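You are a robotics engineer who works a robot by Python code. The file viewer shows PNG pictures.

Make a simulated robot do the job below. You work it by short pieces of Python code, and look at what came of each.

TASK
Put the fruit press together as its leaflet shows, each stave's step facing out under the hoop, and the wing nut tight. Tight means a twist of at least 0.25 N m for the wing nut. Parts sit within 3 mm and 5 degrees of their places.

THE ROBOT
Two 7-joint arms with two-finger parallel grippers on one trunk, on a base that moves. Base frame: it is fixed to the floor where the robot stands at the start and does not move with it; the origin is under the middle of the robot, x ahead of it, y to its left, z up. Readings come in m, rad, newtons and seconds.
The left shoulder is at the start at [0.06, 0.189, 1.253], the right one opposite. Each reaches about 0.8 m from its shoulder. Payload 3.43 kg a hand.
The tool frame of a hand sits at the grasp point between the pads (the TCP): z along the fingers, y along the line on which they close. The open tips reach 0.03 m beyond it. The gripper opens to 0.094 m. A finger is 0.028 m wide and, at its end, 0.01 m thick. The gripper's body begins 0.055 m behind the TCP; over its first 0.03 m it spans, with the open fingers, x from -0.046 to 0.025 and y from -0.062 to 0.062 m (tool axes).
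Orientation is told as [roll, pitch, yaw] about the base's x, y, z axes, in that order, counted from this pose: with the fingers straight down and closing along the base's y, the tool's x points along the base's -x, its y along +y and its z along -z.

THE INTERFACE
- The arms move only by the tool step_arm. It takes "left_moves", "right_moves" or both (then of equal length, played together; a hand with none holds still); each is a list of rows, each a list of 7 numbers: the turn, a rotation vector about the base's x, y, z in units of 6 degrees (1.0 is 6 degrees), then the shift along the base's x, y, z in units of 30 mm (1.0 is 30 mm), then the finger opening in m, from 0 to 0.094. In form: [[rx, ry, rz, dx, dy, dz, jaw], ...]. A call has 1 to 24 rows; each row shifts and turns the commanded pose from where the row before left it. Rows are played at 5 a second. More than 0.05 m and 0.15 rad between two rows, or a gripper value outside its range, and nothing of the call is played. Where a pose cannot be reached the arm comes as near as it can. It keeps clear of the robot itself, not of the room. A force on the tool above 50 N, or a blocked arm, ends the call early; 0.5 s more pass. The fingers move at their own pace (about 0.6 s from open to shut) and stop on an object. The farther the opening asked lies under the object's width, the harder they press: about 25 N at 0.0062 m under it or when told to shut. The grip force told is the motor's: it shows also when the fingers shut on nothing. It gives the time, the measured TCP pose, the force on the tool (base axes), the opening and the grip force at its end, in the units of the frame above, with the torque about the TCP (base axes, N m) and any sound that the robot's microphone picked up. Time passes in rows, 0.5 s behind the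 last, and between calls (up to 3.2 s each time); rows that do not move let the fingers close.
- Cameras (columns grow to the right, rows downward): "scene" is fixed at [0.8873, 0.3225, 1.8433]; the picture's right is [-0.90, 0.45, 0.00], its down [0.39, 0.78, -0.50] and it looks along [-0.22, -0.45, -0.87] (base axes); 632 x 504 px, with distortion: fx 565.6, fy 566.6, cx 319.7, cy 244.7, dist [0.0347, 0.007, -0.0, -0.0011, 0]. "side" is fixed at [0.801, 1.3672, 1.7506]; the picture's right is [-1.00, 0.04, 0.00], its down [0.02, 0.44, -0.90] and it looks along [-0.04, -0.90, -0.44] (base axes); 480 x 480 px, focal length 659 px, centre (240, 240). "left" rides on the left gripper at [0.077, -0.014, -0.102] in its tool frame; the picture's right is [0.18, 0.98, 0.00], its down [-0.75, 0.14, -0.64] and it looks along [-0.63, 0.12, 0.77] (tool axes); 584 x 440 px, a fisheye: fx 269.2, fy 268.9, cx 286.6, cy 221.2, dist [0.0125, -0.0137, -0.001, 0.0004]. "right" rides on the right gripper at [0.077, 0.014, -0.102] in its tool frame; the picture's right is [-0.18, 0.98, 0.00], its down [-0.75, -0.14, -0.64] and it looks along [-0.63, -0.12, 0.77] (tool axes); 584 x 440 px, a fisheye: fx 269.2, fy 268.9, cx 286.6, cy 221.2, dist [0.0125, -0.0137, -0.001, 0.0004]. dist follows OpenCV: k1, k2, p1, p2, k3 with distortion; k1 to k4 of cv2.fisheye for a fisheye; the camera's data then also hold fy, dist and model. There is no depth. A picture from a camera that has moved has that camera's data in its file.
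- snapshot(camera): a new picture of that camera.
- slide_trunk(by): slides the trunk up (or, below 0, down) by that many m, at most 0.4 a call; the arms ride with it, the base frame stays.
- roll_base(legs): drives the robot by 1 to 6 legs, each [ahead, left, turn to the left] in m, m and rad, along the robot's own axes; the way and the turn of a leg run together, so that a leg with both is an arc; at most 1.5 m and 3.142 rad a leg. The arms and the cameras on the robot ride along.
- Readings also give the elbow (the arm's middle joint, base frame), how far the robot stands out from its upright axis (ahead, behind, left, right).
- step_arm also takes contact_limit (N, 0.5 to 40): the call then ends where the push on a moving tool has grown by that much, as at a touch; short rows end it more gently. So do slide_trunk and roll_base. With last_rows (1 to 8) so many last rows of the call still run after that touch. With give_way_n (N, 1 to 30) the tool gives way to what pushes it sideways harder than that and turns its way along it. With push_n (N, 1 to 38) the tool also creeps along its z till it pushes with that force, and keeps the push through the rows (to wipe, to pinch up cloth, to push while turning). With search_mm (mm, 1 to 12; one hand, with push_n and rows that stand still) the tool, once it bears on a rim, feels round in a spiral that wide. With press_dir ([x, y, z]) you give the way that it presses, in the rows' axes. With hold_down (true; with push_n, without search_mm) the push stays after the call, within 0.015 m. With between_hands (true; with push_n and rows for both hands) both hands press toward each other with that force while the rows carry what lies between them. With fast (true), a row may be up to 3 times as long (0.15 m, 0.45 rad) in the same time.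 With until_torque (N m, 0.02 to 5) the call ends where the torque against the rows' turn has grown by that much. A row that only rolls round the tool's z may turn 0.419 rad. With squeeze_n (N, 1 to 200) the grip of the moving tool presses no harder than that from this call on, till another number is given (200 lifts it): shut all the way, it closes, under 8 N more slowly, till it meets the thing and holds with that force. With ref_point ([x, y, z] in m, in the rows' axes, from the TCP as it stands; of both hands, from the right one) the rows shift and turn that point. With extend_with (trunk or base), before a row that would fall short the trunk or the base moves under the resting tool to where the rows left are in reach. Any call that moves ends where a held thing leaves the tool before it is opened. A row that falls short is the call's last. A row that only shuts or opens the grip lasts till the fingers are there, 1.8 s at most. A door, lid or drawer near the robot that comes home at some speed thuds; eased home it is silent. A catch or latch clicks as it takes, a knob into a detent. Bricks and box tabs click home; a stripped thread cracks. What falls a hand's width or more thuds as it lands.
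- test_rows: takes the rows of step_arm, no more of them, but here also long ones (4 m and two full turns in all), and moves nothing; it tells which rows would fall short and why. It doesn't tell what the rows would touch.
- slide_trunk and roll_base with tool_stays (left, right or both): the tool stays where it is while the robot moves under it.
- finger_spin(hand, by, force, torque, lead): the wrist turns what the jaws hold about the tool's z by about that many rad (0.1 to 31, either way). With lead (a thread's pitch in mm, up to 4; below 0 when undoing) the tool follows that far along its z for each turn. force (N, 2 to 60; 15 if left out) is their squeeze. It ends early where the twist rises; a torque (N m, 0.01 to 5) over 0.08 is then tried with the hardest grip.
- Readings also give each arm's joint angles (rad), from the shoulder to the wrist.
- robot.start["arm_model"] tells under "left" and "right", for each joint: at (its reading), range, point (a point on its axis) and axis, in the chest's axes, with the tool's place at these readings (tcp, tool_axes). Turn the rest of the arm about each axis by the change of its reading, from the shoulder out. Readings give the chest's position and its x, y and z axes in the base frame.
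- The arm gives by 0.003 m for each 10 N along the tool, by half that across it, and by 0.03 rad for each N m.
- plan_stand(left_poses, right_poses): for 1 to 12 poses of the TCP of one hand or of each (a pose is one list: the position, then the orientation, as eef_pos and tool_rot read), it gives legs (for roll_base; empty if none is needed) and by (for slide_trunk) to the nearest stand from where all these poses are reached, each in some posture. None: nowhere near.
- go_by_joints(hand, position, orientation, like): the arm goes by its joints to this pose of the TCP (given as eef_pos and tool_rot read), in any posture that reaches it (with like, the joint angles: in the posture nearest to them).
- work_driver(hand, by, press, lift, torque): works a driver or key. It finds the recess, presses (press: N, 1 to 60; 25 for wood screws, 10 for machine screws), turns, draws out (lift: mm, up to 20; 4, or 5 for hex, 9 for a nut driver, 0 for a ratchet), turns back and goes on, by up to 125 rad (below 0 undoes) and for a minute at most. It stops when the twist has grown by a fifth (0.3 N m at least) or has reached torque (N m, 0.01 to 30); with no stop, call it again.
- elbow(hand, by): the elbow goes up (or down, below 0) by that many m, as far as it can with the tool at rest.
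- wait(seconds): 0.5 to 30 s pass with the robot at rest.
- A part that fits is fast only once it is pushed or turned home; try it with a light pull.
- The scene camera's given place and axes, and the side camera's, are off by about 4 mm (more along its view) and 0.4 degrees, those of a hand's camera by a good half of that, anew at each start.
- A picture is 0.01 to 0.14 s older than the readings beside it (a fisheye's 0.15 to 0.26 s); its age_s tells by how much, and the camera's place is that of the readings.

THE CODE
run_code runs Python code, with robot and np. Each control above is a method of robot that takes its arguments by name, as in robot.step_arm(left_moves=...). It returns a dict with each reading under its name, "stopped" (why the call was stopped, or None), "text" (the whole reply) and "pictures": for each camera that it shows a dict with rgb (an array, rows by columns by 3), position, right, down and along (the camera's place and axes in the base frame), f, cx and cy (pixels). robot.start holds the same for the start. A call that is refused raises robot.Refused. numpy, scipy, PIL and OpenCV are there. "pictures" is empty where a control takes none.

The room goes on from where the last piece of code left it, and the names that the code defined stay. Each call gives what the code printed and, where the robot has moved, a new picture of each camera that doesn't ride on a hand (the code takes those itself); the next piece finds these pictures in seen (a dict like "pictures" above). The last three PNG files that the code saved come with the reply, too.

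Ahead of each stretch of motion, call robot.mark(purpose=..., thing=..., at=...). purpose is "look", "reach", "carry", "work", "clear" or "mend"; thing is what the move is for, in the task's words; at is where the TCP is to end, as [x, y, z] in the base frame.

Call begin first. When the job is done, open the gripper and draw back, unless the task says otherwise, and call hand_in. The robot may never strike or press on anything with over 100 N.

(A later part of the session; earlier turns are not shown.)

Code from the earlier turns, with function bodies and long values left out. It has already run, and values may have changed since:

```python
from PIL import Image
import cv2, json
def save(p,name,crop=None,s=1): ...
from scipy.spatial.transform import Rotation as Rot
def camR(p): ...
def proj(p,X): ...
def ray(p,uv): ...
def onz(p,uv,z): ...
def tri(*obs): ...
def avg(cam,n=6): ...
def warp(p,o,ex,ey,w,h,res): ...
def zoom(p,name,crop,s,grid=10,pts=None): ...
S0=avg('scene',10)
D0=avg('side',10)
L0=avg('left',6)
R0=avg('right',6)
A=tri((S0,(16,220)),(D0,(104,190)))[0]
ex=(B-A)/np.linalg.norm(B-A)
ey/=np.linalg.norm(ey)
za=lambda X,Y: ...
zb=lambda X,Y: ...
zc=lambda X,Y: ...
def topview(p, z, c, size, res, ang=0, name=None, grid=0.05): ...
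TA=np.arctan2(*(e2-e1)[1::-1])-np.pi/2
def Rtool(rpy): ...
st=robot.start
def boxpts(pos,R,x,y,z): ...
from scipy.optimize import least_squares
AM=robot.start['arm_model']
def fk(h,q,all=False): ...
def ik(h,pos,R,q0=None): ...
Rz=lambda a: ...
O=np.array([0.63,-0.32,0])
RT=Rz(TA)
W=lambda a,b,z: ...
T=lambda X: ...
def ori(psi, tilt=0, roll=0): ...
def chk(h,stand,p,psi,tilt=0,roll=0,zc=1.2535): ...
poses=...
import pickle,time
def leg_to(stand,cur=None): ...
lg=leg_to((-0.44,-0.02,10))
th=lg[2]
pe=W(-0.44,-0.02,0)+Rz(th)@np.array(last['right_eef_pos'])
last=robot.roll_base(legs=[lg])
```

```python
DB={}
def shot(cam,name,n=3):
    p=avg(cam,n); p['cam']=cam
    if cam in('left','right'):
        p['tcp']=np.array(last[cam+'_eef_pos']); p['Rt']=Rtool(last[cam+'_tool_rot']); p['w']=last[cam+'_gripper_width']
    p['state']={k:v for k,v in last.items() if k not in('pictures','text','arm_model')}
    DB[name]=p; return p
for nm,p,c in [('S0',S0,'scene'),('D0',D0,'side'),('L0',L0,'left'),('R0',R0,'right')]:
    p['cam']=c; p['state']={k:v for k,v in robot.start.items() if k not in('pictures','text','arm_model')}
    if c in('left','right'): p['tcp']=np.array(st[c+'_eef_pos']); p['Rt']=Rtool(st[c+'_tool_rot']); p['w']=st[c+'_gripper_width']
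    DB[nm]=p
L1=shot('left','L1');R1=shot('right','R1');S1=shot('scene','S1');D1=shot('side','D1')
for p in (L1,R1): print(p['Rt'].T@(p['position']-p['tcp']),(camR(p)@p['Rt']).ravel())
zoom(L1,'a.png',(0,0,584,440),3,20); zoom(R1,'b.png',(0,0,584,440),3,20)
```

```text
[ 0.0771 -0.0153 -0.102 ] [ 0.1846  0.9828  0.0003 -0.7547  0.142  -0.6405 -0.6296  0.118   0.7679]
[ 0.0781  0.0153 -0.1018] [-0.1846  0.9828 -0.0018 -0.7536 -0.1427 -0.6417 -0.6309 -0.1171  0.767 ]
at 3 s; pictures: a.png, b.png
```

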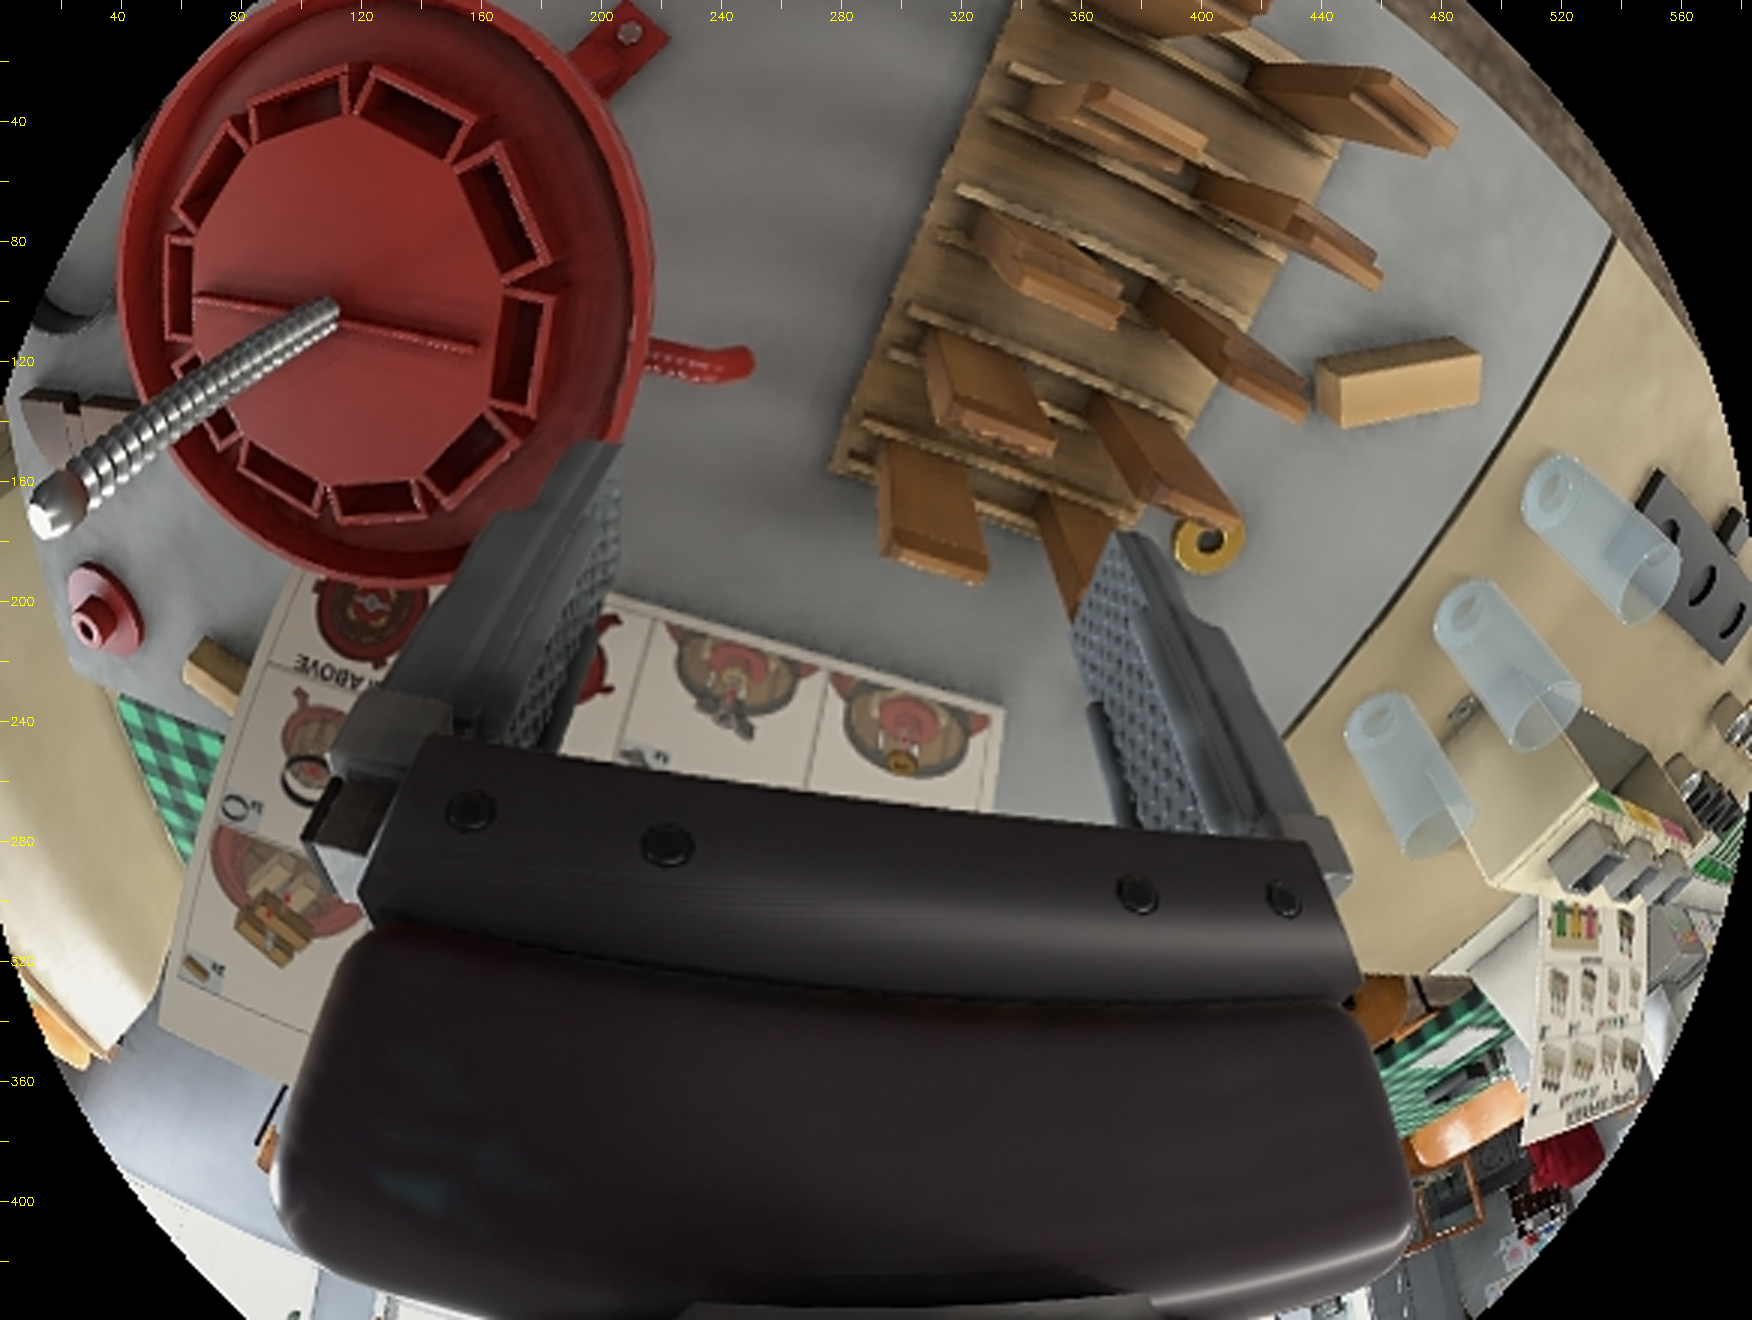

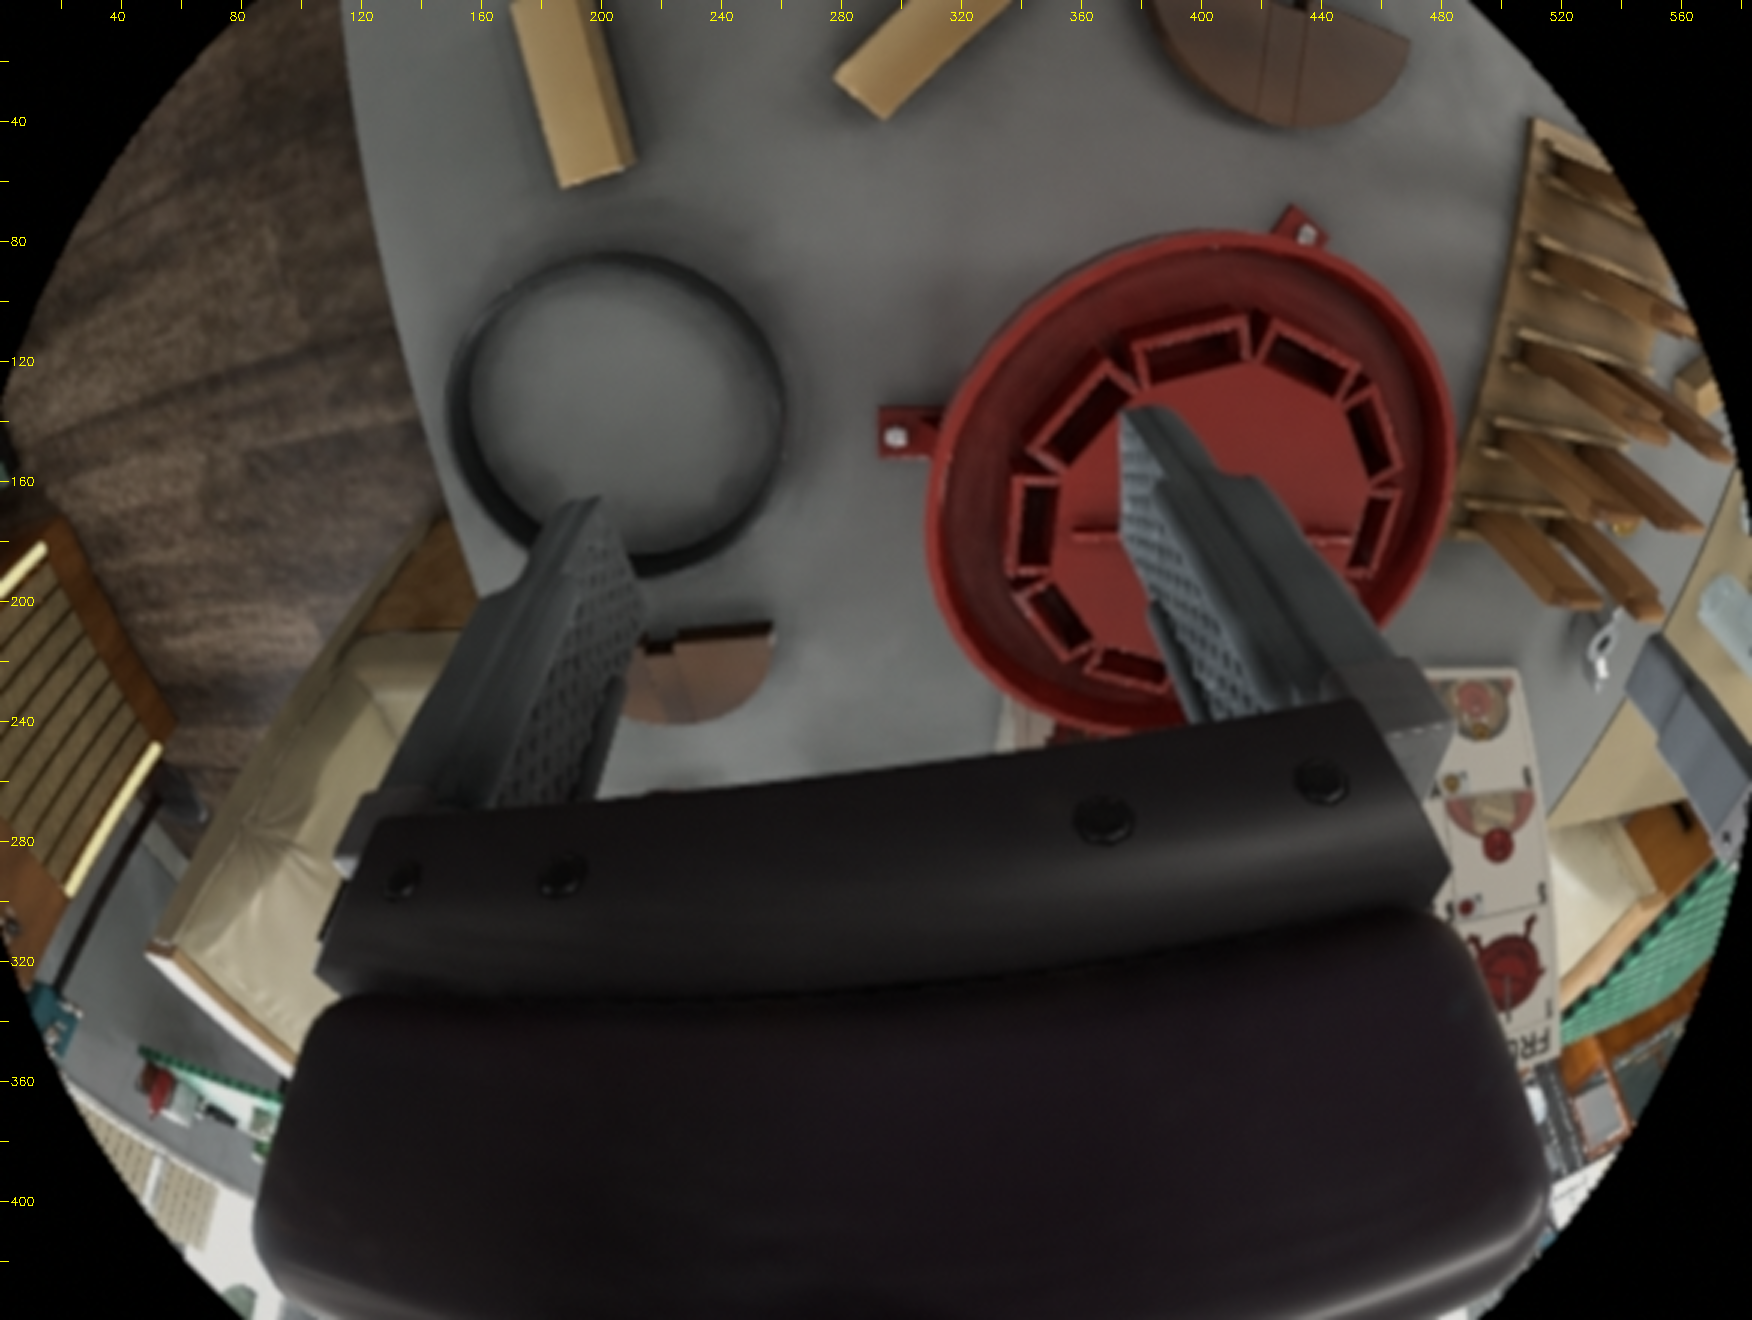

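```python
def pose(h,r=None):
    r=last if r is None else r
    return T(r[h+'_eef_pos']), RT.T@Rtool(r[h+'_tool_rot'])
def angs(R,near=0):
    # R = Rz(psi) D Ry(tilt) Rx(roll)
    e=Rot.from_matrix(np.diag([-1.,1,-1])@R).as_euler('ZYX',degrees=True)
    psi=-e[0]; psi=(psi-near+180)%360-180+near
    return psi,e[1],e[2]
PSI={'left':8.,'right':8.}; JAW={'left':0.094,'right':0.094}
def cur(h):
    p,R=pose(h); ps,tl,rl=angs(R,PSI[h]); return np.r_[p,ps,tl,rl,JAW[h]]
def wp(p,psi,tilt=0,jaw=None,roll=0,v=0.044,w=7.6): return dict(x=np.r_[np.array(p,float),psi,tilt,roll,np.nan if jaw is None else jaw],v=v,w=w)
def timeline(h,wps,start=None):
    X=[cur(h) if start is None else np.array(start)]; t=[0.]
    for q in wps:
        x=q['x'].copy()
        if np.isnan(x[6]): x[6]=X[-1][6]
        d=x-X[-1]; dt=max(np.linalg.norm(d[:3])/q['v'],np.linalg.norm(d[3:6])/q['w'],q.get('t',0.01))
        X.append(x); t.append(t[-1]+dt)
    return np.array(X),np.array(t)
def sample(X,t,n,sm=1.5):
    tt=t/t[-1]*(n-sm); out=[]
    for k in range(n+1):
        s=np.linspace(k-sm,k,31); out.append([np.interp(s,tt,X[:,j]).mean() for j in range(7)])
    return np.array(out)
def torows(S):
    rows=[]
    for a,b in zip(S[:-1],S[1:]):
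        Ra=RT@ori(*a[3:6]); Rb=RT@ori(*b[3:6])
        rows.append([float(v) for v in np.r_[Rot.from_matrix(Rb@Ra.T).as_rotvec()/np.radians(6),RT@(b[:3]-a[:3])/0.03,np.clip(b[6],0,0.094)]])
    return rows
def brief(r,hs=('left','right')):
    for h in hs:
        c=cur(h); print(h,'p',np.round(c[:3]*1000,1),'ang',np.round(c[3:6],2),'F',np.round(np.array(r[h+'_contact_force'])@RT,1),'M',np.round(np.array(r[h+'_wrist_torque'])@RT,2),'w',r[h+'_gripper_width'],'g',r[h+'_grasp_force'],'q',np.round(r[h+'_joint angles'],2))
    ex=[l for l in r['text'].split('\n') if not l.startswith(('left_','right_','t:','trunk travel','robot x','stands out','chest '))]
    print('t',r['t'],'stopped:',r['stopped'],'|',' / '.join(ex),'| chest z',r['chest position'][2])
def go(left=None,right=None,test=False,sm=1.5,hold=0,quiet=False,start={},**kw):
    global last
    tl={h:timeline(h,w,start.get(h)) for h,w in (('left',left),('right',right)) if w}
    n=int(np.ceil(max(t[-1] for X,t in tl.values())+sm))
    SS={h:sample(X,t,n,sm) for h,(X,t) in tl.items()}
    rows={h:torows(S) for h,S in SS.items()}
    for h in rows: rows[h]+= [[0]*6+[rows[h][-1][6]]]*hold
    N=n+hold
    if test:
        k=int(np.ceil(n/24))
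        print(n,'rows:',robot.test_rows(**{h+'_moves':torows(np.r_[S[:-1:k],S[-1:]]) for h,S in SS.items()})['text']); return SS
    nc=int(np.ceil(N/24)); edges=[int(round(i*N/nc)) for i in range(nc+1)]
    for i0,i1 in zip(edges[:-1],edges[1:]):
        last=robot.step_arm(**{h+'_moves':r[i0:i1] for h,r in rows.items()},**kw)
        for h in rows: JAW[h]=rows[h][i1-1][6]; PSI[h]=SS[h][min(i1,n),3]
        if last['stopped']: break
    if not quiet:
        brief(last,list(rows))
        for h in rows: print('  err',h,np.round((cur(h)-SS[h][-1])[:6]*[1e3,1e3,1e3,1,1,1],2),n,'rows')
    return last
def mark(purpose,thing,p): robot.mark(purpose=purpose,thing=thing,at=[float(v) for v in W(*p)])
print(cur('left'),cur('right'),angs(ori(30,15,5)))
for q in [za(585,180),za(487,380)]: print(T(onz(S0,q,0.816)))
print(T(onz(R1,(773/3,637/3),0.816)),T(onz(R1,(676/3,641/3),0.816)),T(onz(R1,(680/3,725/3),0.816)))
wl=[wp((0.06,0.14,1.11),0,-25),wp((0.20,0.035,1.115),-8,-52)]
wr=[wp((0.08,-0.29,1.0),-60,6),wp((0.150,-0.305,0.90),-86,12)]
go(wl,wr,test=True);
# where the leaflet panels would fall in the left camera
def fakecam(h,p,psi,tilt,roll=0):
    q=dict(DB['L0' if h=='left' else 'R0']); R=RT@ori(psi,tilt,roll); P=W(*p)
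    M=camR(q)@q['Rt']@R.T; c=q['Rt'].T@(q['position']-q['tcp'])
    q['position']=P+R@c; q['right'],q['down'],q['along']=M; return q
fc=fakecam('left',(0.20,0.035,1.115),-8,-52)
print('cam',T(fc['position']),'tip',np.array((0.20,0.035,1.115))+ori(-8,-52)[:,2]*0.03)
for nm,(u,v) in {'p3':(1080,320),'p4':(1490,350),'p5':(260,780),'above':(1520,1035),'top':(1300,0)}.items():
    X=A+ex*u*0.00025+ey*v*0.00025; print(nm,T(X),proj(fc,X),np.linalg.norm(X-fc['position']))
```

```text
[-0.0387  0.2076  1.0494  8.053   0.1146  0.      0.094 ] [-0.0964 -0.1314  1.0738  7.9957  0.2292  0.0573  0.094 ] (np.float64(30.0), np.float64(15.000000000000009), np.float64(5.000000000000001))
[ 0.1265 -0.3549  0.816 ]
[ 0.1165 -0.2159  0.816 ]
[ 0.1012 -0.1889  0.816 ] [ 0.1012 -0.2457  0.816 ] [ 0.1681 -0.2563  0.816 ]
14 rows: every row is in reach
cam [0.071  0.0376 1.1172] tip [0.2234 0.0317 1.0965]
p3 [0.2761 0.0848 0.9947] [368.3611  81.4138] 0.2434938640574739
p4 [ 0.2715 -0.0175  0.9861] [250.5357  54.7029] 0.245858592042735
p5 [0.2209 0.2923 0.899 ] [552.5027  52.2246] 0.36736746234048423
above [ 0.1868 -0.0212  0.8371] [269.6428 -98.7072] 0.3088041794964698
top [0.3151 0.028  1.0631] [291.4646 155.9511] 0.2502550083148494
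at 3 s; pictures: scene, side
```

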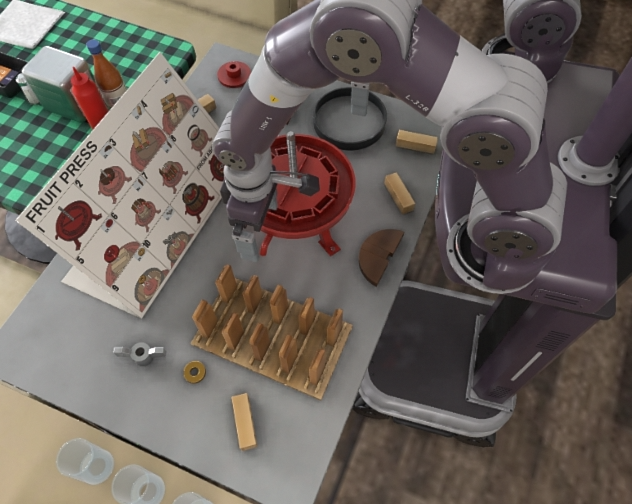

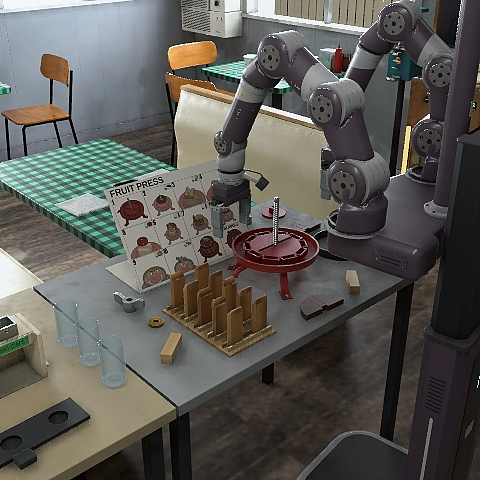

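```python
print('rib L',T(onz(L1,(476/3,350/3),0.905)),'S',T(onz(S0,za(453,800),0.905)))
print('rib R',T(onz(L1,(196/3,299/3),0.905)),T(onz(R1,(1074/3,535/3),0.905)),'S',T(onz(S0,za(585,560),0.905)))
print('bolt',T(onz(L1,(629/3,32/3),0.808)),T(onz(R1,(1307/3,234/3),0.808)),T(onz(S0,za(711,1017),0.808)),T(onz(R0,(304.5,244.5),0.808)))
print(tri((L1,(629/3,32/3)),(R1,(1307/3,234/3))))
pts=[]
for h in ['left','right']:
    P=np.array(last[h+'_eef_pos']);R=Rtool(last[h+'_tool_rot'])
    pts+=list(boxpts(P,R,[-.014,.014],[-.057,-.047,.047,.057],[0.03]))+list(boxpts(P,R,[-.046,.025],[-.062,.062],[-0.055,-.085]))+[P]
pts=np.array(pts)
zoom(S1,'a.png',(190,60,400,290),5,pts=proj(S1,pts))
zoom(D1,'b.png',(190,120,380,270),6,pts=proj(D1,pts))
```

```text
rib L [-0.006   0.0834  0.905 ] S [-0.0015  0.0613  0.905 ]
rib R [-0.007  -0.0442  0.905 ] [-0.013  -0.0496  0.905 ] S [-0.0011 -0.0701  0.905 ]
bolt [-0.1188  0.084   0.808 ] [-0.1271  0.0845  0.808 ] [-0.1148  0.061   0.808 ] [-0.1308  0.0761  0.808 ]
(array([ 0.6148, -0.1717,  0.807 ]), [array([ 1.5, -2.9]), array([-0.7,  2.6])])
at 3 s; pictures: a.png, b.png
```

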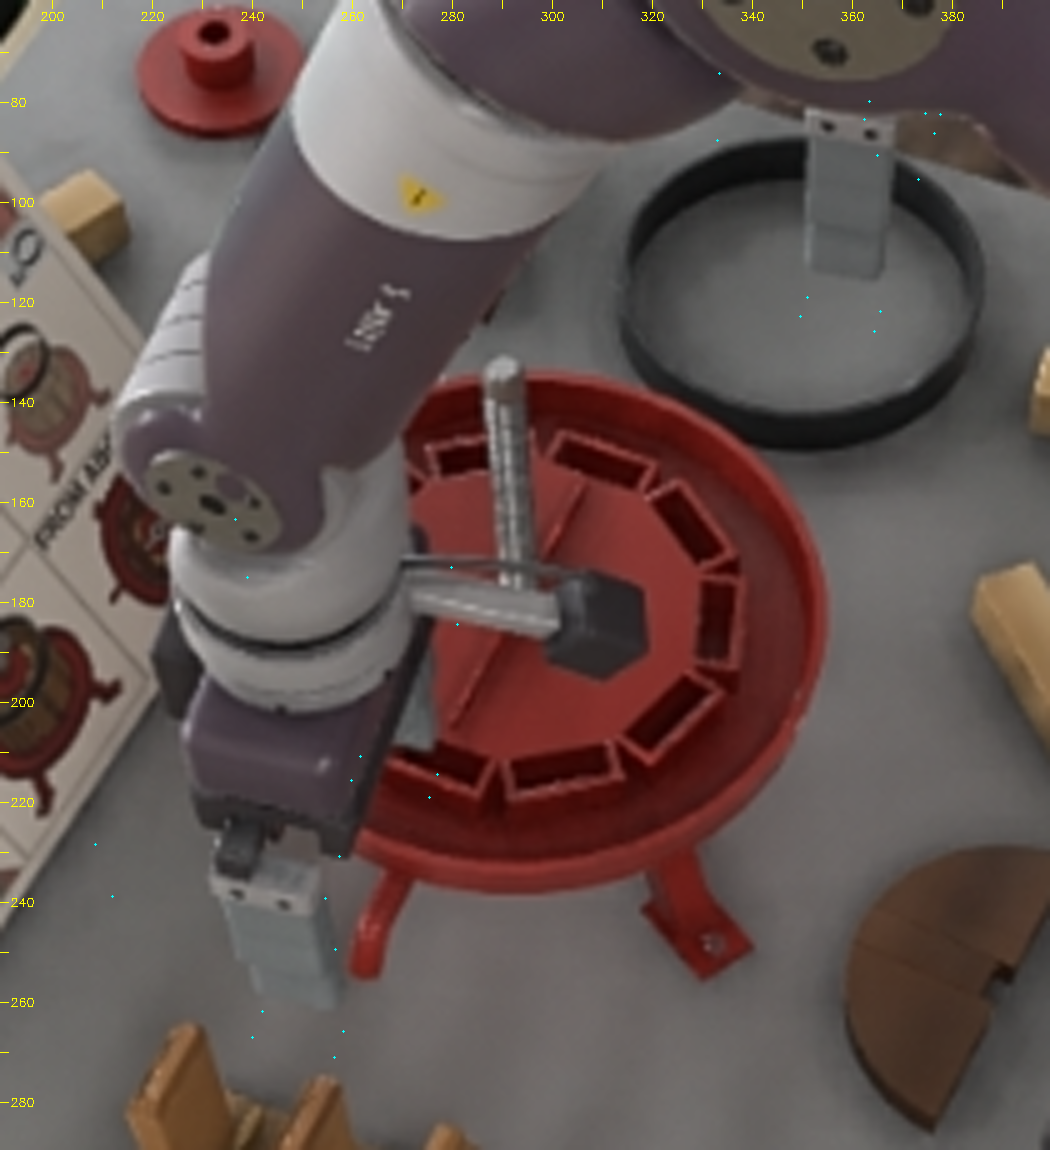

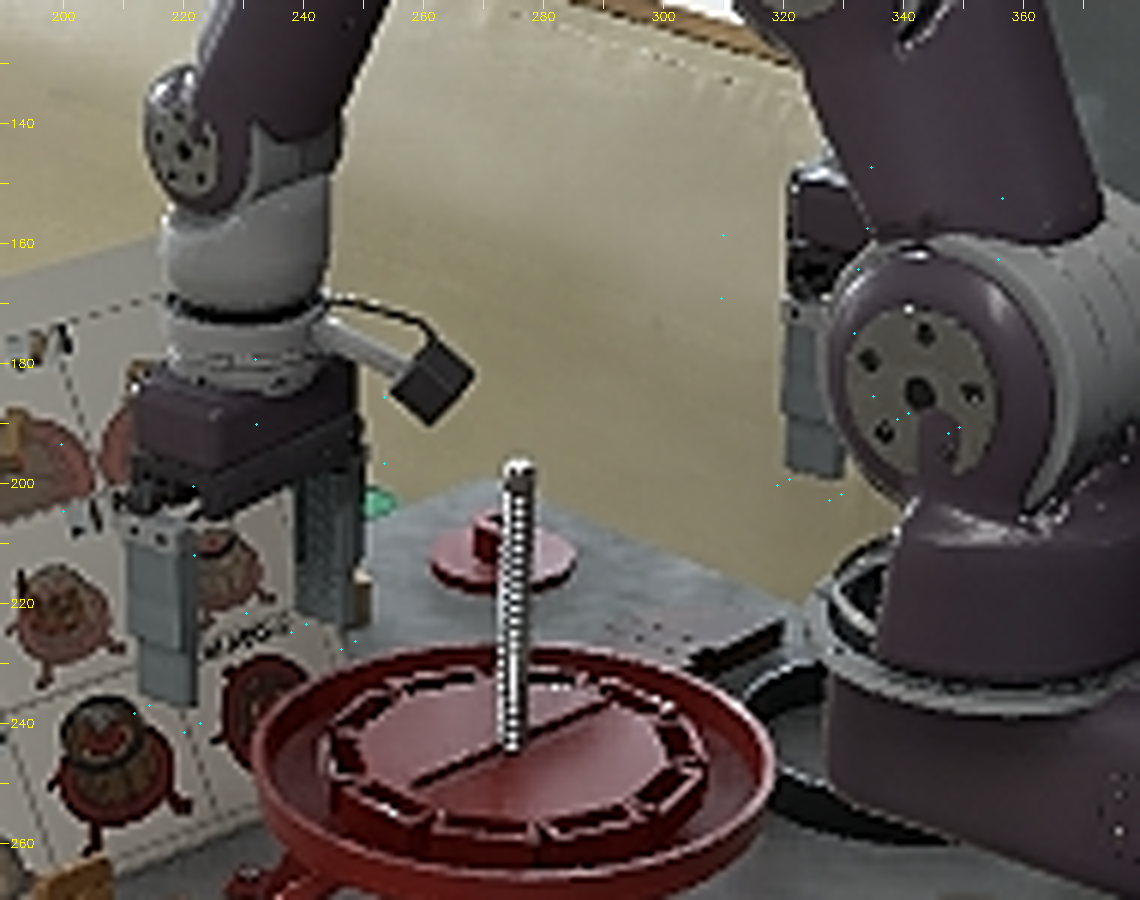

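```python
from scipy import ndimage as ndi
z3=lambda X,Y:(X/3-.5,Y/3-.5); z2=lambda X,Y:(X/2-.5,Y/2-.5); zf=lambda X,Y:(130+X/5-.5,110+Y/5-.5)
zz=lambda x0,y0,s:(lambda X,Y:(x0+X/s-.5,y0+Y/s-.5))
PT={'bolt':{'S0':za(711,1017),'D0':zc(933,552),'L1':z3(629,32),'R1':z3(1307,234),'R0':zf(875,677),'L0':z2(168,373)},
'rib1':{'S0':za(453,800),'D0':zc(793,330),'L1':z3(476,350)},
'rib2':{'S0':za(585,560),'D0':zc(960,258),'L1':z3(196,299),'R1':z3(1074,535)},
'sptop':{'S0':za(503,442),'D0':zc(882,64),'L1':z3(43,520)},
'washer':{'S0':zb(471,607),'D0':zc(280,681),'L1':z3(1209,541)},
'red':{'S0':za(214,107),'D0':zc(868,106),'L1':z3(87,632)},
'hp1':{'S0':za(932,1200),'D0':zc(1031,655),'R0':zf(1172,572),'R1':z3(1409,43)},
'hp2':{'S0':za(1071,935),'D0':zc(1219,568),'R0':zf(921,341),'L0':z2(163,222)},
'b3a':{'S0':zb(702,992),'D0':zc(303,848),'L1':z3(1481,403)},'b3b':{'S0':zb(780,972),'D0':zc(360,852),'L1':z3(1482,354)},
'b3c':{'S0':zb(736,715),'D0':zc(408,742),'L1':z3(1342,380)},'b3d':{'S0':zb(657,735),'D0':zc(357,738),'L1':z3(1341,428)},
'b2a':{'S0':za(1047,424),'R1':z3(562,187)},'b2b':{'S0':za(1037,470),'R1':z3(622,168)},
'b1a':{'S0':za(975,657),'R1':z3(884,119),'R0':zf(472,351)},'b1b':{'S0':za(1033,639),'R1':z3(835,77),'R0':zf(453,272)},
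'b1c':{'S0':za(1125,793),'R0':zf(754,238)},'b1d':{'S0':za(1065,812),'R0':zf(765,317)},
'F1':{'S0':za(487,380),'R1':z3(773,637)},'rk3':{'S0':zb(1263,375),'D0':zc(880,733),'R1':z3(1533,120)},
'nut':{'S0':zb(199,509),'D0':zc(145,572)},'rk2':{'S0':zb(1105,745),'D0':zc(652,855)}}
# tool-fixed observations: (picture, hand, function of params -> tool point, pixel, sigma)
TO=[]
for pic,h,c in [('L0','left',[(1,-1,390,188),(-1,-1,385,395),(1,1,1209,337),(-1,1,1130,510)]),('R0','right',[(1,-1,353,277),(-1,-1,428,467),(1,1,1216,135),(-1,1,1218,350)])]:
    for sx,sy,X,Y in c: TO.append((pic,h,(lambda P,w,sx=sx,sy=sy:np.array([sx*P['fw'][0],sy*(w/2+P['fg'][0]),P['ftip'][0]])),zf(X,Y),0.5))
for pic,h,c in [('L1','left',[('sA',-1,470,810),('sB',-1,667,845),('sB',1,1137,894),('sA',1,1284,900)]),('R1','right',[('sA',-1,401,882),('sB',-1,563,876),('sB',1,1104,820),('sA',1,1321,782)])]:
    for k,sy,X,Y in c: TO.append((pic,h,(lambda P,w,k=k,sy=sy:P[k]*np.array([1,sy,1])),z3(X,Y),0.7))
for pic,h,f,c in [('D0','left',zz(350,130,6),[(-1,323,876),(1,371,875)]),('S0','right',zz(440,0,6),[(-1,462,745),(1,510,727)]),('S1','left',zz(190,60,5),[(-1,237,893),(1,284,905)]),('S1','right',zz(190,60,5),[(-1,827,126),(1,870,133)]),('D1','left',zz(190,120,6),[(-1,132,533),(1,161,538)])]:
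    for sx,X,Y in c: TO.append((pic,h,(lambda P,w,sx=sx:P['sF']*np.array([sx,1,1])),f(X,Y),0.5))
PAR={};PRI={}
def par(k,v,s=None):
    PAR[k]=np.atleast_1d(np.array(v,float))
    if s is not None: PRI[k]=(PAR[k].copy(),np.atleast_1d(np.array(s,float)))
for c in('scene','side'): par(c,np.zeros(6),[.006,.006,.012,.008,.008,.008])
for c in('left','right'): par(c,np.zeros(6),[.003,.003,.005,.005,.005,.005])
par('fw',.014,.0003);par('fg',0,.001);par('ftip',.03,.001);par('sA',[.025,.035,-.06],.03);par('sB',[.025,.02,-.06],.03);par('sF',[.008,.06,-.04],[.01,.005,.02])
par('odo1',[0,0,0],[.003,.003,.004])
for k in('L0','R0','L1','R1'): par('n'+k,np.zeros(6),[.0004]*3+[.001]*3)
for k in('L1','R1','S1','D1'): DB[k]['odo']='odo1'
for k,o in PT.items(): par('p'+k,T(tri(*[(DB[n],uv) for n,uv in o.items()])[0]))
def odo(p,P):
    if 'odo' not in p: return np.eye(3),np.zeros(3)
    o=P[p['odo']]; R=Rz(o[2]); return R,O-R@O+RT@np.array([o[0],o[1],0])
def cal(p,P=None,name=None):
    P=PAR if P is None else P
    if isinstance(p,str): name=p; p=DB[p]
    c=P[p['cam']].copy()
    if name and 'n'+name in P: c=c+P['n'+name]
    M=camR(p); pos=np.array(p['position'])+M.T@c[:3]; M=Rot.from_rotvec(c[3:]).as_matrix().T@M
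    if p['cam'] in('left','right'): R,t=odo(p,P); pos=R@pos+t; M=M@R.T
    q=dict(p); q['position']=pos; q['right'],q['down'],q['along']=M; return q
WW=lambda X:O+np.asarray(X)@RT.T
EDG=[]   # (picture, model function P->Nx3 table pts, pixels, normals, sigma)
def resid(P):
    C={}; 
    def cam(n):
        if n not in C: C[n]=cal(n,P)
        return C[n]
    r=[]
    for k,o in PT.items():
        for n,uv in o.items(): r.append((proj(cam(n),WW(P['p'+k]))-uv)/0.6)
    for n,h,f,uv,s in TO:
        stt=DB[n]['state']; X=np.array(stt[h+'_eef_pos'])+Rtool(stt[h+'_tool_rot'])@f(P,stt[h+'_gripper_width'])
        R,t=odo(DB[n],P); X=R@X+t
        r.append((proj(cam(n),X)-uv)/s)
    for n,f,idx,uv,nr,s in EDG: r.append(((proj(cam(n),WW(f(P)[idx]))-uv)*nr).sum(1)/s)
    for k,(m,s) in PRI.items(): r.append((P[k]-m)/s)
    return np.concatenate(r)
def solve(keys=None,fun=None):
    keys=list(PAR) if keys is None else keys; fun=fun or resid
    sz=np.cumsum([0]+[len(PAR[k]) for k in keys])
    def un(x):
        P=dict(PAR); P.update({k:x[sz[i]:sz[i+1]] for i,k in enumerate(keys)}); return P
    r=least_squares(lambda x:fun(un(x)),np.concatenate([PAR[k] for k in keys]),loss='soft_l1',f_scale=1.5,x_scale=1e-3,max_nfev=25)
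    PAR.update(un(r.x)); sd=np.sqrt(np.diag(np.linalg.pinv(r.jac.T@r.jac)))
    global SD; SD={k:sd[sz[i]:sz[i+1]] for i,k in enumerate(keys)}
    return np.sqrt(np.mean(r.fun**2))
t0=time.time(); print(solve(),time.time()-t0)
for k in PAR: print(k,np.round(PAR[k]*1000,1),np.round(SD[k]*1000,1))
for k,o in PT.items(): print(k,{n:np.round(proj(cal(n),WW(PAR['p'+k]))-uv,1).tolist() for n,uv in o.items()})
print(np.round(resid(PAR)[sum(2*len(o) for o in PT.values()):][:2*len(TO)],1))
```

```text
0.46264577829763154 36.711297035217285
scene [ 1.6 10.1  3.8 -7.7 -2.1  7. ] [2.8 3.6 2.6 3.1 2.8 2.1]
side [ 2.6  0.4 -1.6 -5.3 -1.5 -0.4] [3.7 3.9 4.6 2.3 2.4 2.5]
left [ 0.4 -1.3 -4.6 -1.3  1.8 -5. ] [0.5 0.8 1.6 3.  2.5 1.8]
right [-2.   3.2  4.5 -3.7  2.5 -4. ] [0.5 0.8 1.5 2.6 2.8 1.9]
fw [13.7] [0.2]
fg [0.9] [0.4]
ftip [30.] [1.]
sA [ 25.2  39.4 -64.1] [1.6 1.2 1.7]
sB [ 25.   21.6 -64. ] [1.6 0.7 1.7]
sF [  7.7  65.  -49.4] [0.3 1.2 1.9]
odo1 [-2.6  0.3 -0.9] [1.  1.  2.5]
nL0 [-0.1  0.1  0.1  0.1  0.1 -0.1] [0.4 0.4 0.4 1.  0.9 1. ]
nR0 [ 0.1  0.  -0.  -0.4  0.1  0.2] [0.3 0.4 0.4 1.  1.  1. ]
nL1 [ 0.1 -0.1 -0.1 -0.2  0.  -0.1] [0.4 0.4 0.4 1.  1.  1. ]
nR1 [-0.1  0.   0.1  0.3 -0.  -0.4] [0.4 0.4 0.4 1.  1.  1. ]
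pbolt [-124.3   81.4  807.4] [1.3 1.1 2.1]
prib1 [ -8.7  79.  900. ] [1.9 1.8 3.4]
prib2 [ -9.8 -51.3 901.7] [1.4 1.3 2. ]
psptop [  -9.4   12.8 1041.8] [2.  2.6 2.4]
pwasher [ 14.6 420.5 807.1] [1.9 1.7 2.4]
pred [ 296.3 -289.3  828.3] [4.7 5.3 5.1]
php1 [-235.9  126.9  812.7] [1.2 1.3 2.1]
php2 [-247.8  -10.3  814.2] [1.1 1.  2.2]
pb3a [-129.5  511.1  827.4] [1.8 1.8 2.2]
pb3b [-151.   494.6  827.1] [1.7 1.7 2.1]
pb3c [-97.7 423.3 828.5] [1.7 1.6 2.2]
pb3d [-75.9 439.3 826.7] [1.7 1.6 2.2]
pb2a [-150.9 -255.9  828.8] [1.5 2.4 5. ]
pb2b [-154.9 -228.7  828.4] [1.4 2.  4.5]
pb1a [-165.  -120.5  827.1] [1.3 1.  2.5]
pb1b [-184.3 -139.4  826.4] [1.2 1.  2.5]
pb1c [-248.   -76.9  827.2] [1.2 1.1 2.6]
pb1d [-228.7  -57.9  826.4] [1.4 1.2 2.8]
pF1 [ 103.6 -190.8  816.2] [2.6 2.1 3.6]
prk3 [-221.7  222.9  805. ] [1.5 1.4 2.2]
pnut [116.7 431.7 831.6] [2.8 2.1 3.5]
prk2 [-221.3  376.3  804.8] [1.7 1.8 3. ]
bolt {'S0': [1.0, 0.2], 'D0': [0.3, 0.0], 'L1': [-0.0, 0.3], 'R1': [0.2, 0.5], 'R0': [0.1, 0.0], 'L0': [-0.0, -0.3]}
rib1 {'S0': [-0.4, 0.1], 'D0': [-0.0, -0.2], 'L1': [-0.1, -0.2]}
rib2 {'S0': [-0.0, -0.6], 'D0': [-0.9, -0.2], 'L1': [0.1, -0.0], 'R1': [-0.0, -0.4]}
sptop {'S0': [0.0, 0.1], 'D0': [0.3, -0.0], 'L1': [0.0, 0.1]}
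washer {'S0': [0.1, -0.1], 'D0': [0.1, 0.3], 'L1': [0.0, 0.2]}
red {'S0': [-0.1, 0.1], 'D0': [0.0, 0.1], 'L1': [-0.2, 0.0]}
hp1 {'S0': [-0.1, -0.4], 'D0': [-0.2, 0.5], 'R0': [-0.0, 0.2], 'R1': [0.0, -0.3]}
hp2 {'S0': [0.0, -0.3], 'D0': [-0.1, 0.3], 'R0': [0.1, 0.3], 'L0': [0.1, -0.2]}
b3a {'S0': [-0.2, 0.2], 'D0': [0.0, -0.3], 'L1': [-0.1, -0.2]}
b3b {'S0': [0.0, -0.1], 'D0': [-0.0, 0.1], 'L1': [0.1, 0.0]}
b3c {'S0': [-0.5, 0.0], 'D0': [0.4, 0.0], 'L1': [0.1, -0.2]}
b3d {'S0': [0.4, -0.1], 'D0': [-0.1, 0.2], 'L1': [-0.0, 0.3]}
b2a {'S0': [0.0, 0.0], 'R1': [0.0, 0.0]}
b2b {'S0': [-0.3, -0.0], 'R1': [-0.1, -0.1]}
b1a {'S0': [0.3, -0.1], 'R1': [0.1, 0.2], 'R0': [0.1, -0.1]}
b1b {'S0': [-0.2, -0.0], 'R1': [-0.2, -0.1], 'R0': [0.2, 0.1]}
b1c {'S0': [0.2, 0.1], 'R0': [-0.1, 0.1]}
b1d {'S0': [0.6, 0.6], 'R0': [-0.4, 0.3]}
F1 {'S0': [0.0, 0.0], 'R1': [-0.0, 0.0]}
rk3 {'S0': [-0.5, 0.2], 'D0': [-0.2, -0.6], 'R1': [-0.1, -0.7]}
nut {'S0': [-0.2, 0.1], 'D0': [0.3, 0.0]}
rk2 {'S0': [0.1, -0.1], 'D0': [-0.2, 0.0]}
[ 0.1  2.1 -0.2  0.1 -0.8 -1.9  0.9  0.2 -0.3 -0.8  0.3 -0.1  0.1 -0.   0.1  0.4 -0.1  0.2 -0.1 -0.1  0.2 -0.1  0.1 -0.2  0.1 -0.   0.2  0.1 -0.1  0.1 -0.1
 -0.   0.6 -0.  -0.2 -0.   0.   0.6 -0.5 -0.  -0.   0.3  0.5 -0.  -0.1 -0.5  0.1 -0.1 -0.  -1.1 -0.3  0.5]
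at 3 s; pictures: none, as the robot has not moved
```

```python
def tv(pic,z,c,size,res,grid=0.01,name=None,lines=None,gain=1.0):
    p=cal(pic) if isinstance(pic,str) else pic
    if np.isscalar(size): size=(size,size)
    o=W(c[0]+size[1]/2,c[1]+size[0]/2,z)
    im=warp(p,o,-RT[:,1],-RT[:,0],size[0],size[1],res).copy()
    if gain!=1: im=(255*(im/255.)**(1/gain)).astype(np.uint8)
    px=lambda a,b:(int(round((c[1]+size[0]/2-b)/res)),int(round((c[0]+size[1]/2-a)/res)))
    for k in range(-100,100):
        X,Y=px(k*grid,k*grid)
        if 0<=X<im.shape[1]:
            cv2.line(im,(X,0),(X,8),(255,255,0),1)
            if k%2==0: cv2.putText(im,'%g'%round(k*grid*1000),(X-12,20),0,0.4,(255,255,0),1)
        if 0<=Y<im.shape[0]:
            cv2.line(im,(0,Y),(8,Y),(255,255,0),1)
            if k%2==0: cv2.putText(im,'%g'%round(k*grid*1000),(10,Y+4),0,0.4,(255,255,0),1)
    if lines is not None:
        for q in np.asarray(lines).reshape(-1,np.asarray(lines).shape[-1]):
            if len(q)==3: q=T(onz(p,proj(p,WW(q)),z))
            cv2.circle(im,px(q[0],q[1]),1,(0,255,255),-1)
    if name: Image.fromarray(im).save(name)
    return im
def side(ims,name): 
    H=max(i.shape[0] for i in ims); Image.fromarray(np.hstack([np.pad(i,((0,H-i.shape[0]),(0,4),(0,0))) for i in ims])).save(name)
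side([tv(n,0.814,(0.135,-0.26),(0.2,0.14),0.0003) for n in('S0','R1')],'a.png')
side([tv(n,0.902,(-0.0095,0.0135),0.22,0.00028,gain=1.3) for n in('L1','R1')],'b.png')
```

```text
at 3 s; pictures: a.png, b.png
```

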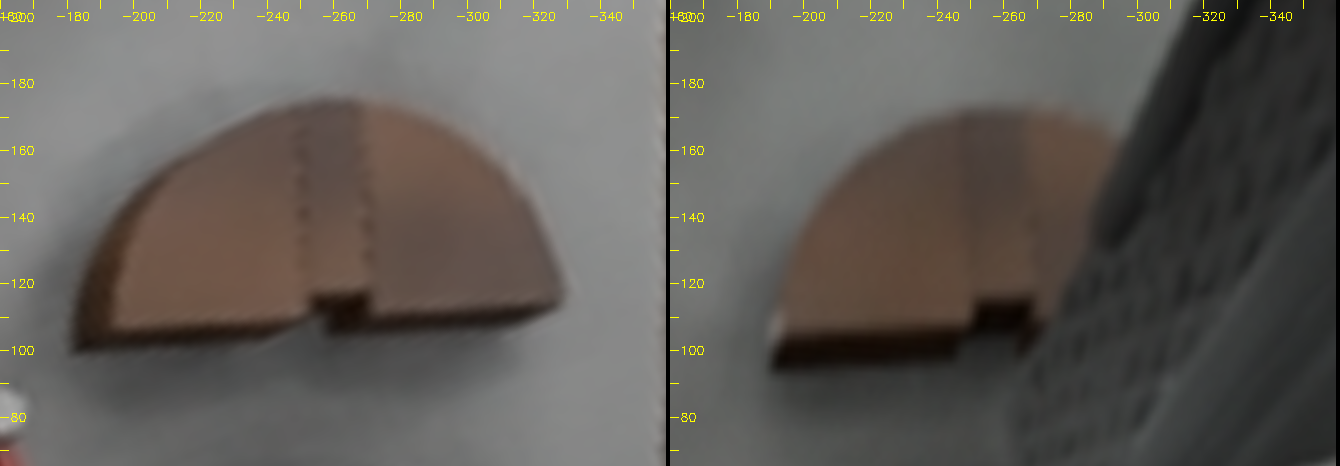

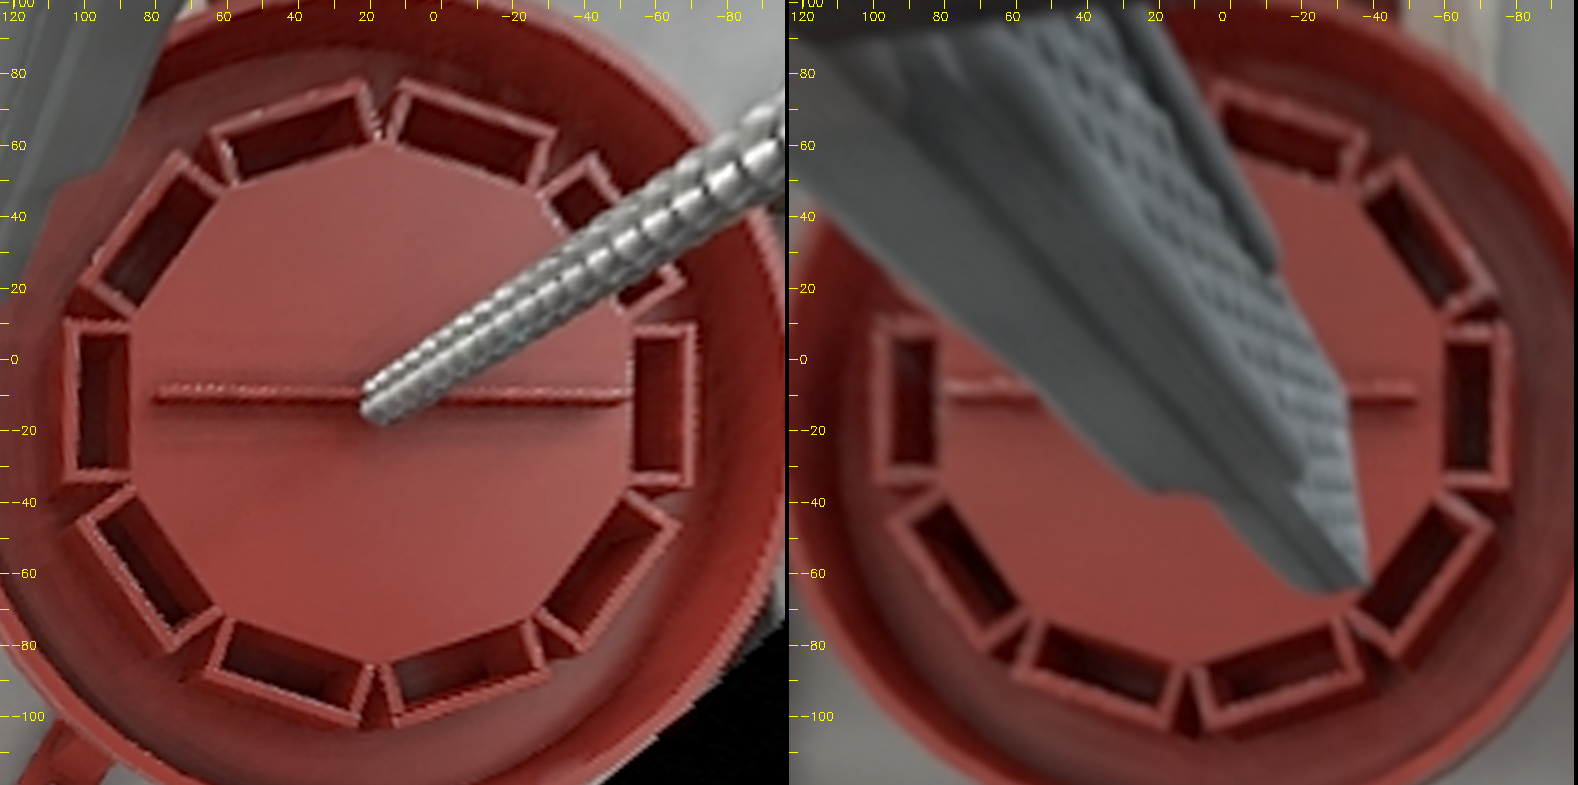

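```python
wl=[wp((0.05,0.15,1.105),0,-22),wp((0.205,0.06,1.095),-8,-50)]
wr=[wp((0.07,-0.26,1.0),-55,6),wp((0.142,-0.286,0.895),-87,12)]
fc=fakecam('left',(0.205,0.06,1.095),-8,-50); print('cam',T(fc['position']))
mark('look','leaflet',(0.205,0.06,1.095))
go(wl,wr);
L2=shot('left','L2',8);R2=shot('right','R2')
for k in('L2','R2'): DB[k]['odo']='odo1'
zoom(np.ascontiguousarray(L2['rgb'][::-1,::-1]),'a.png',(0,220,584,440),3,0); zoom(R2,'b.png',(0,0,584,440),3,20)
```

```text
cam [0.0761 0.0625 1.1017]
left p [ 204.6   59.6 1091.6] ang [ -8.05 -49.85   0.06] F [ 0.  -0.1  0.1] M [-0.01 -0.    0.03] w 0.0941 g 0.1 q [-0.34  0.39  1.19  0.65 -0.77  0.06  0.8 ]
right p [ 137.3 -284.5  895.1] ang [-87.12  12.03  -0.  ] F [-0.2 -0.1 -0.1] M [-0.02 -0.01  0.  ] w 0.0943 g 0.1 q [0.39 1.16 0.36 0.96 0.3  0.75 1.04]
t 6.9 stopped: None | left joints allow a turn about the tool's z of: [5.76, -2.793] / right joints allow a turn about the tool's z of: [1.92, -4.014] | chest z 1.2521
  err left [-0.42 -0.37 -3.4  -0.05  0.15  0.06] 15 rows
  err right [-4.72  1.54  0.1  -0.12  0.03 -0.  ] 15 rows
at 7 s; pictures: scene, side, a.png, b.png
```

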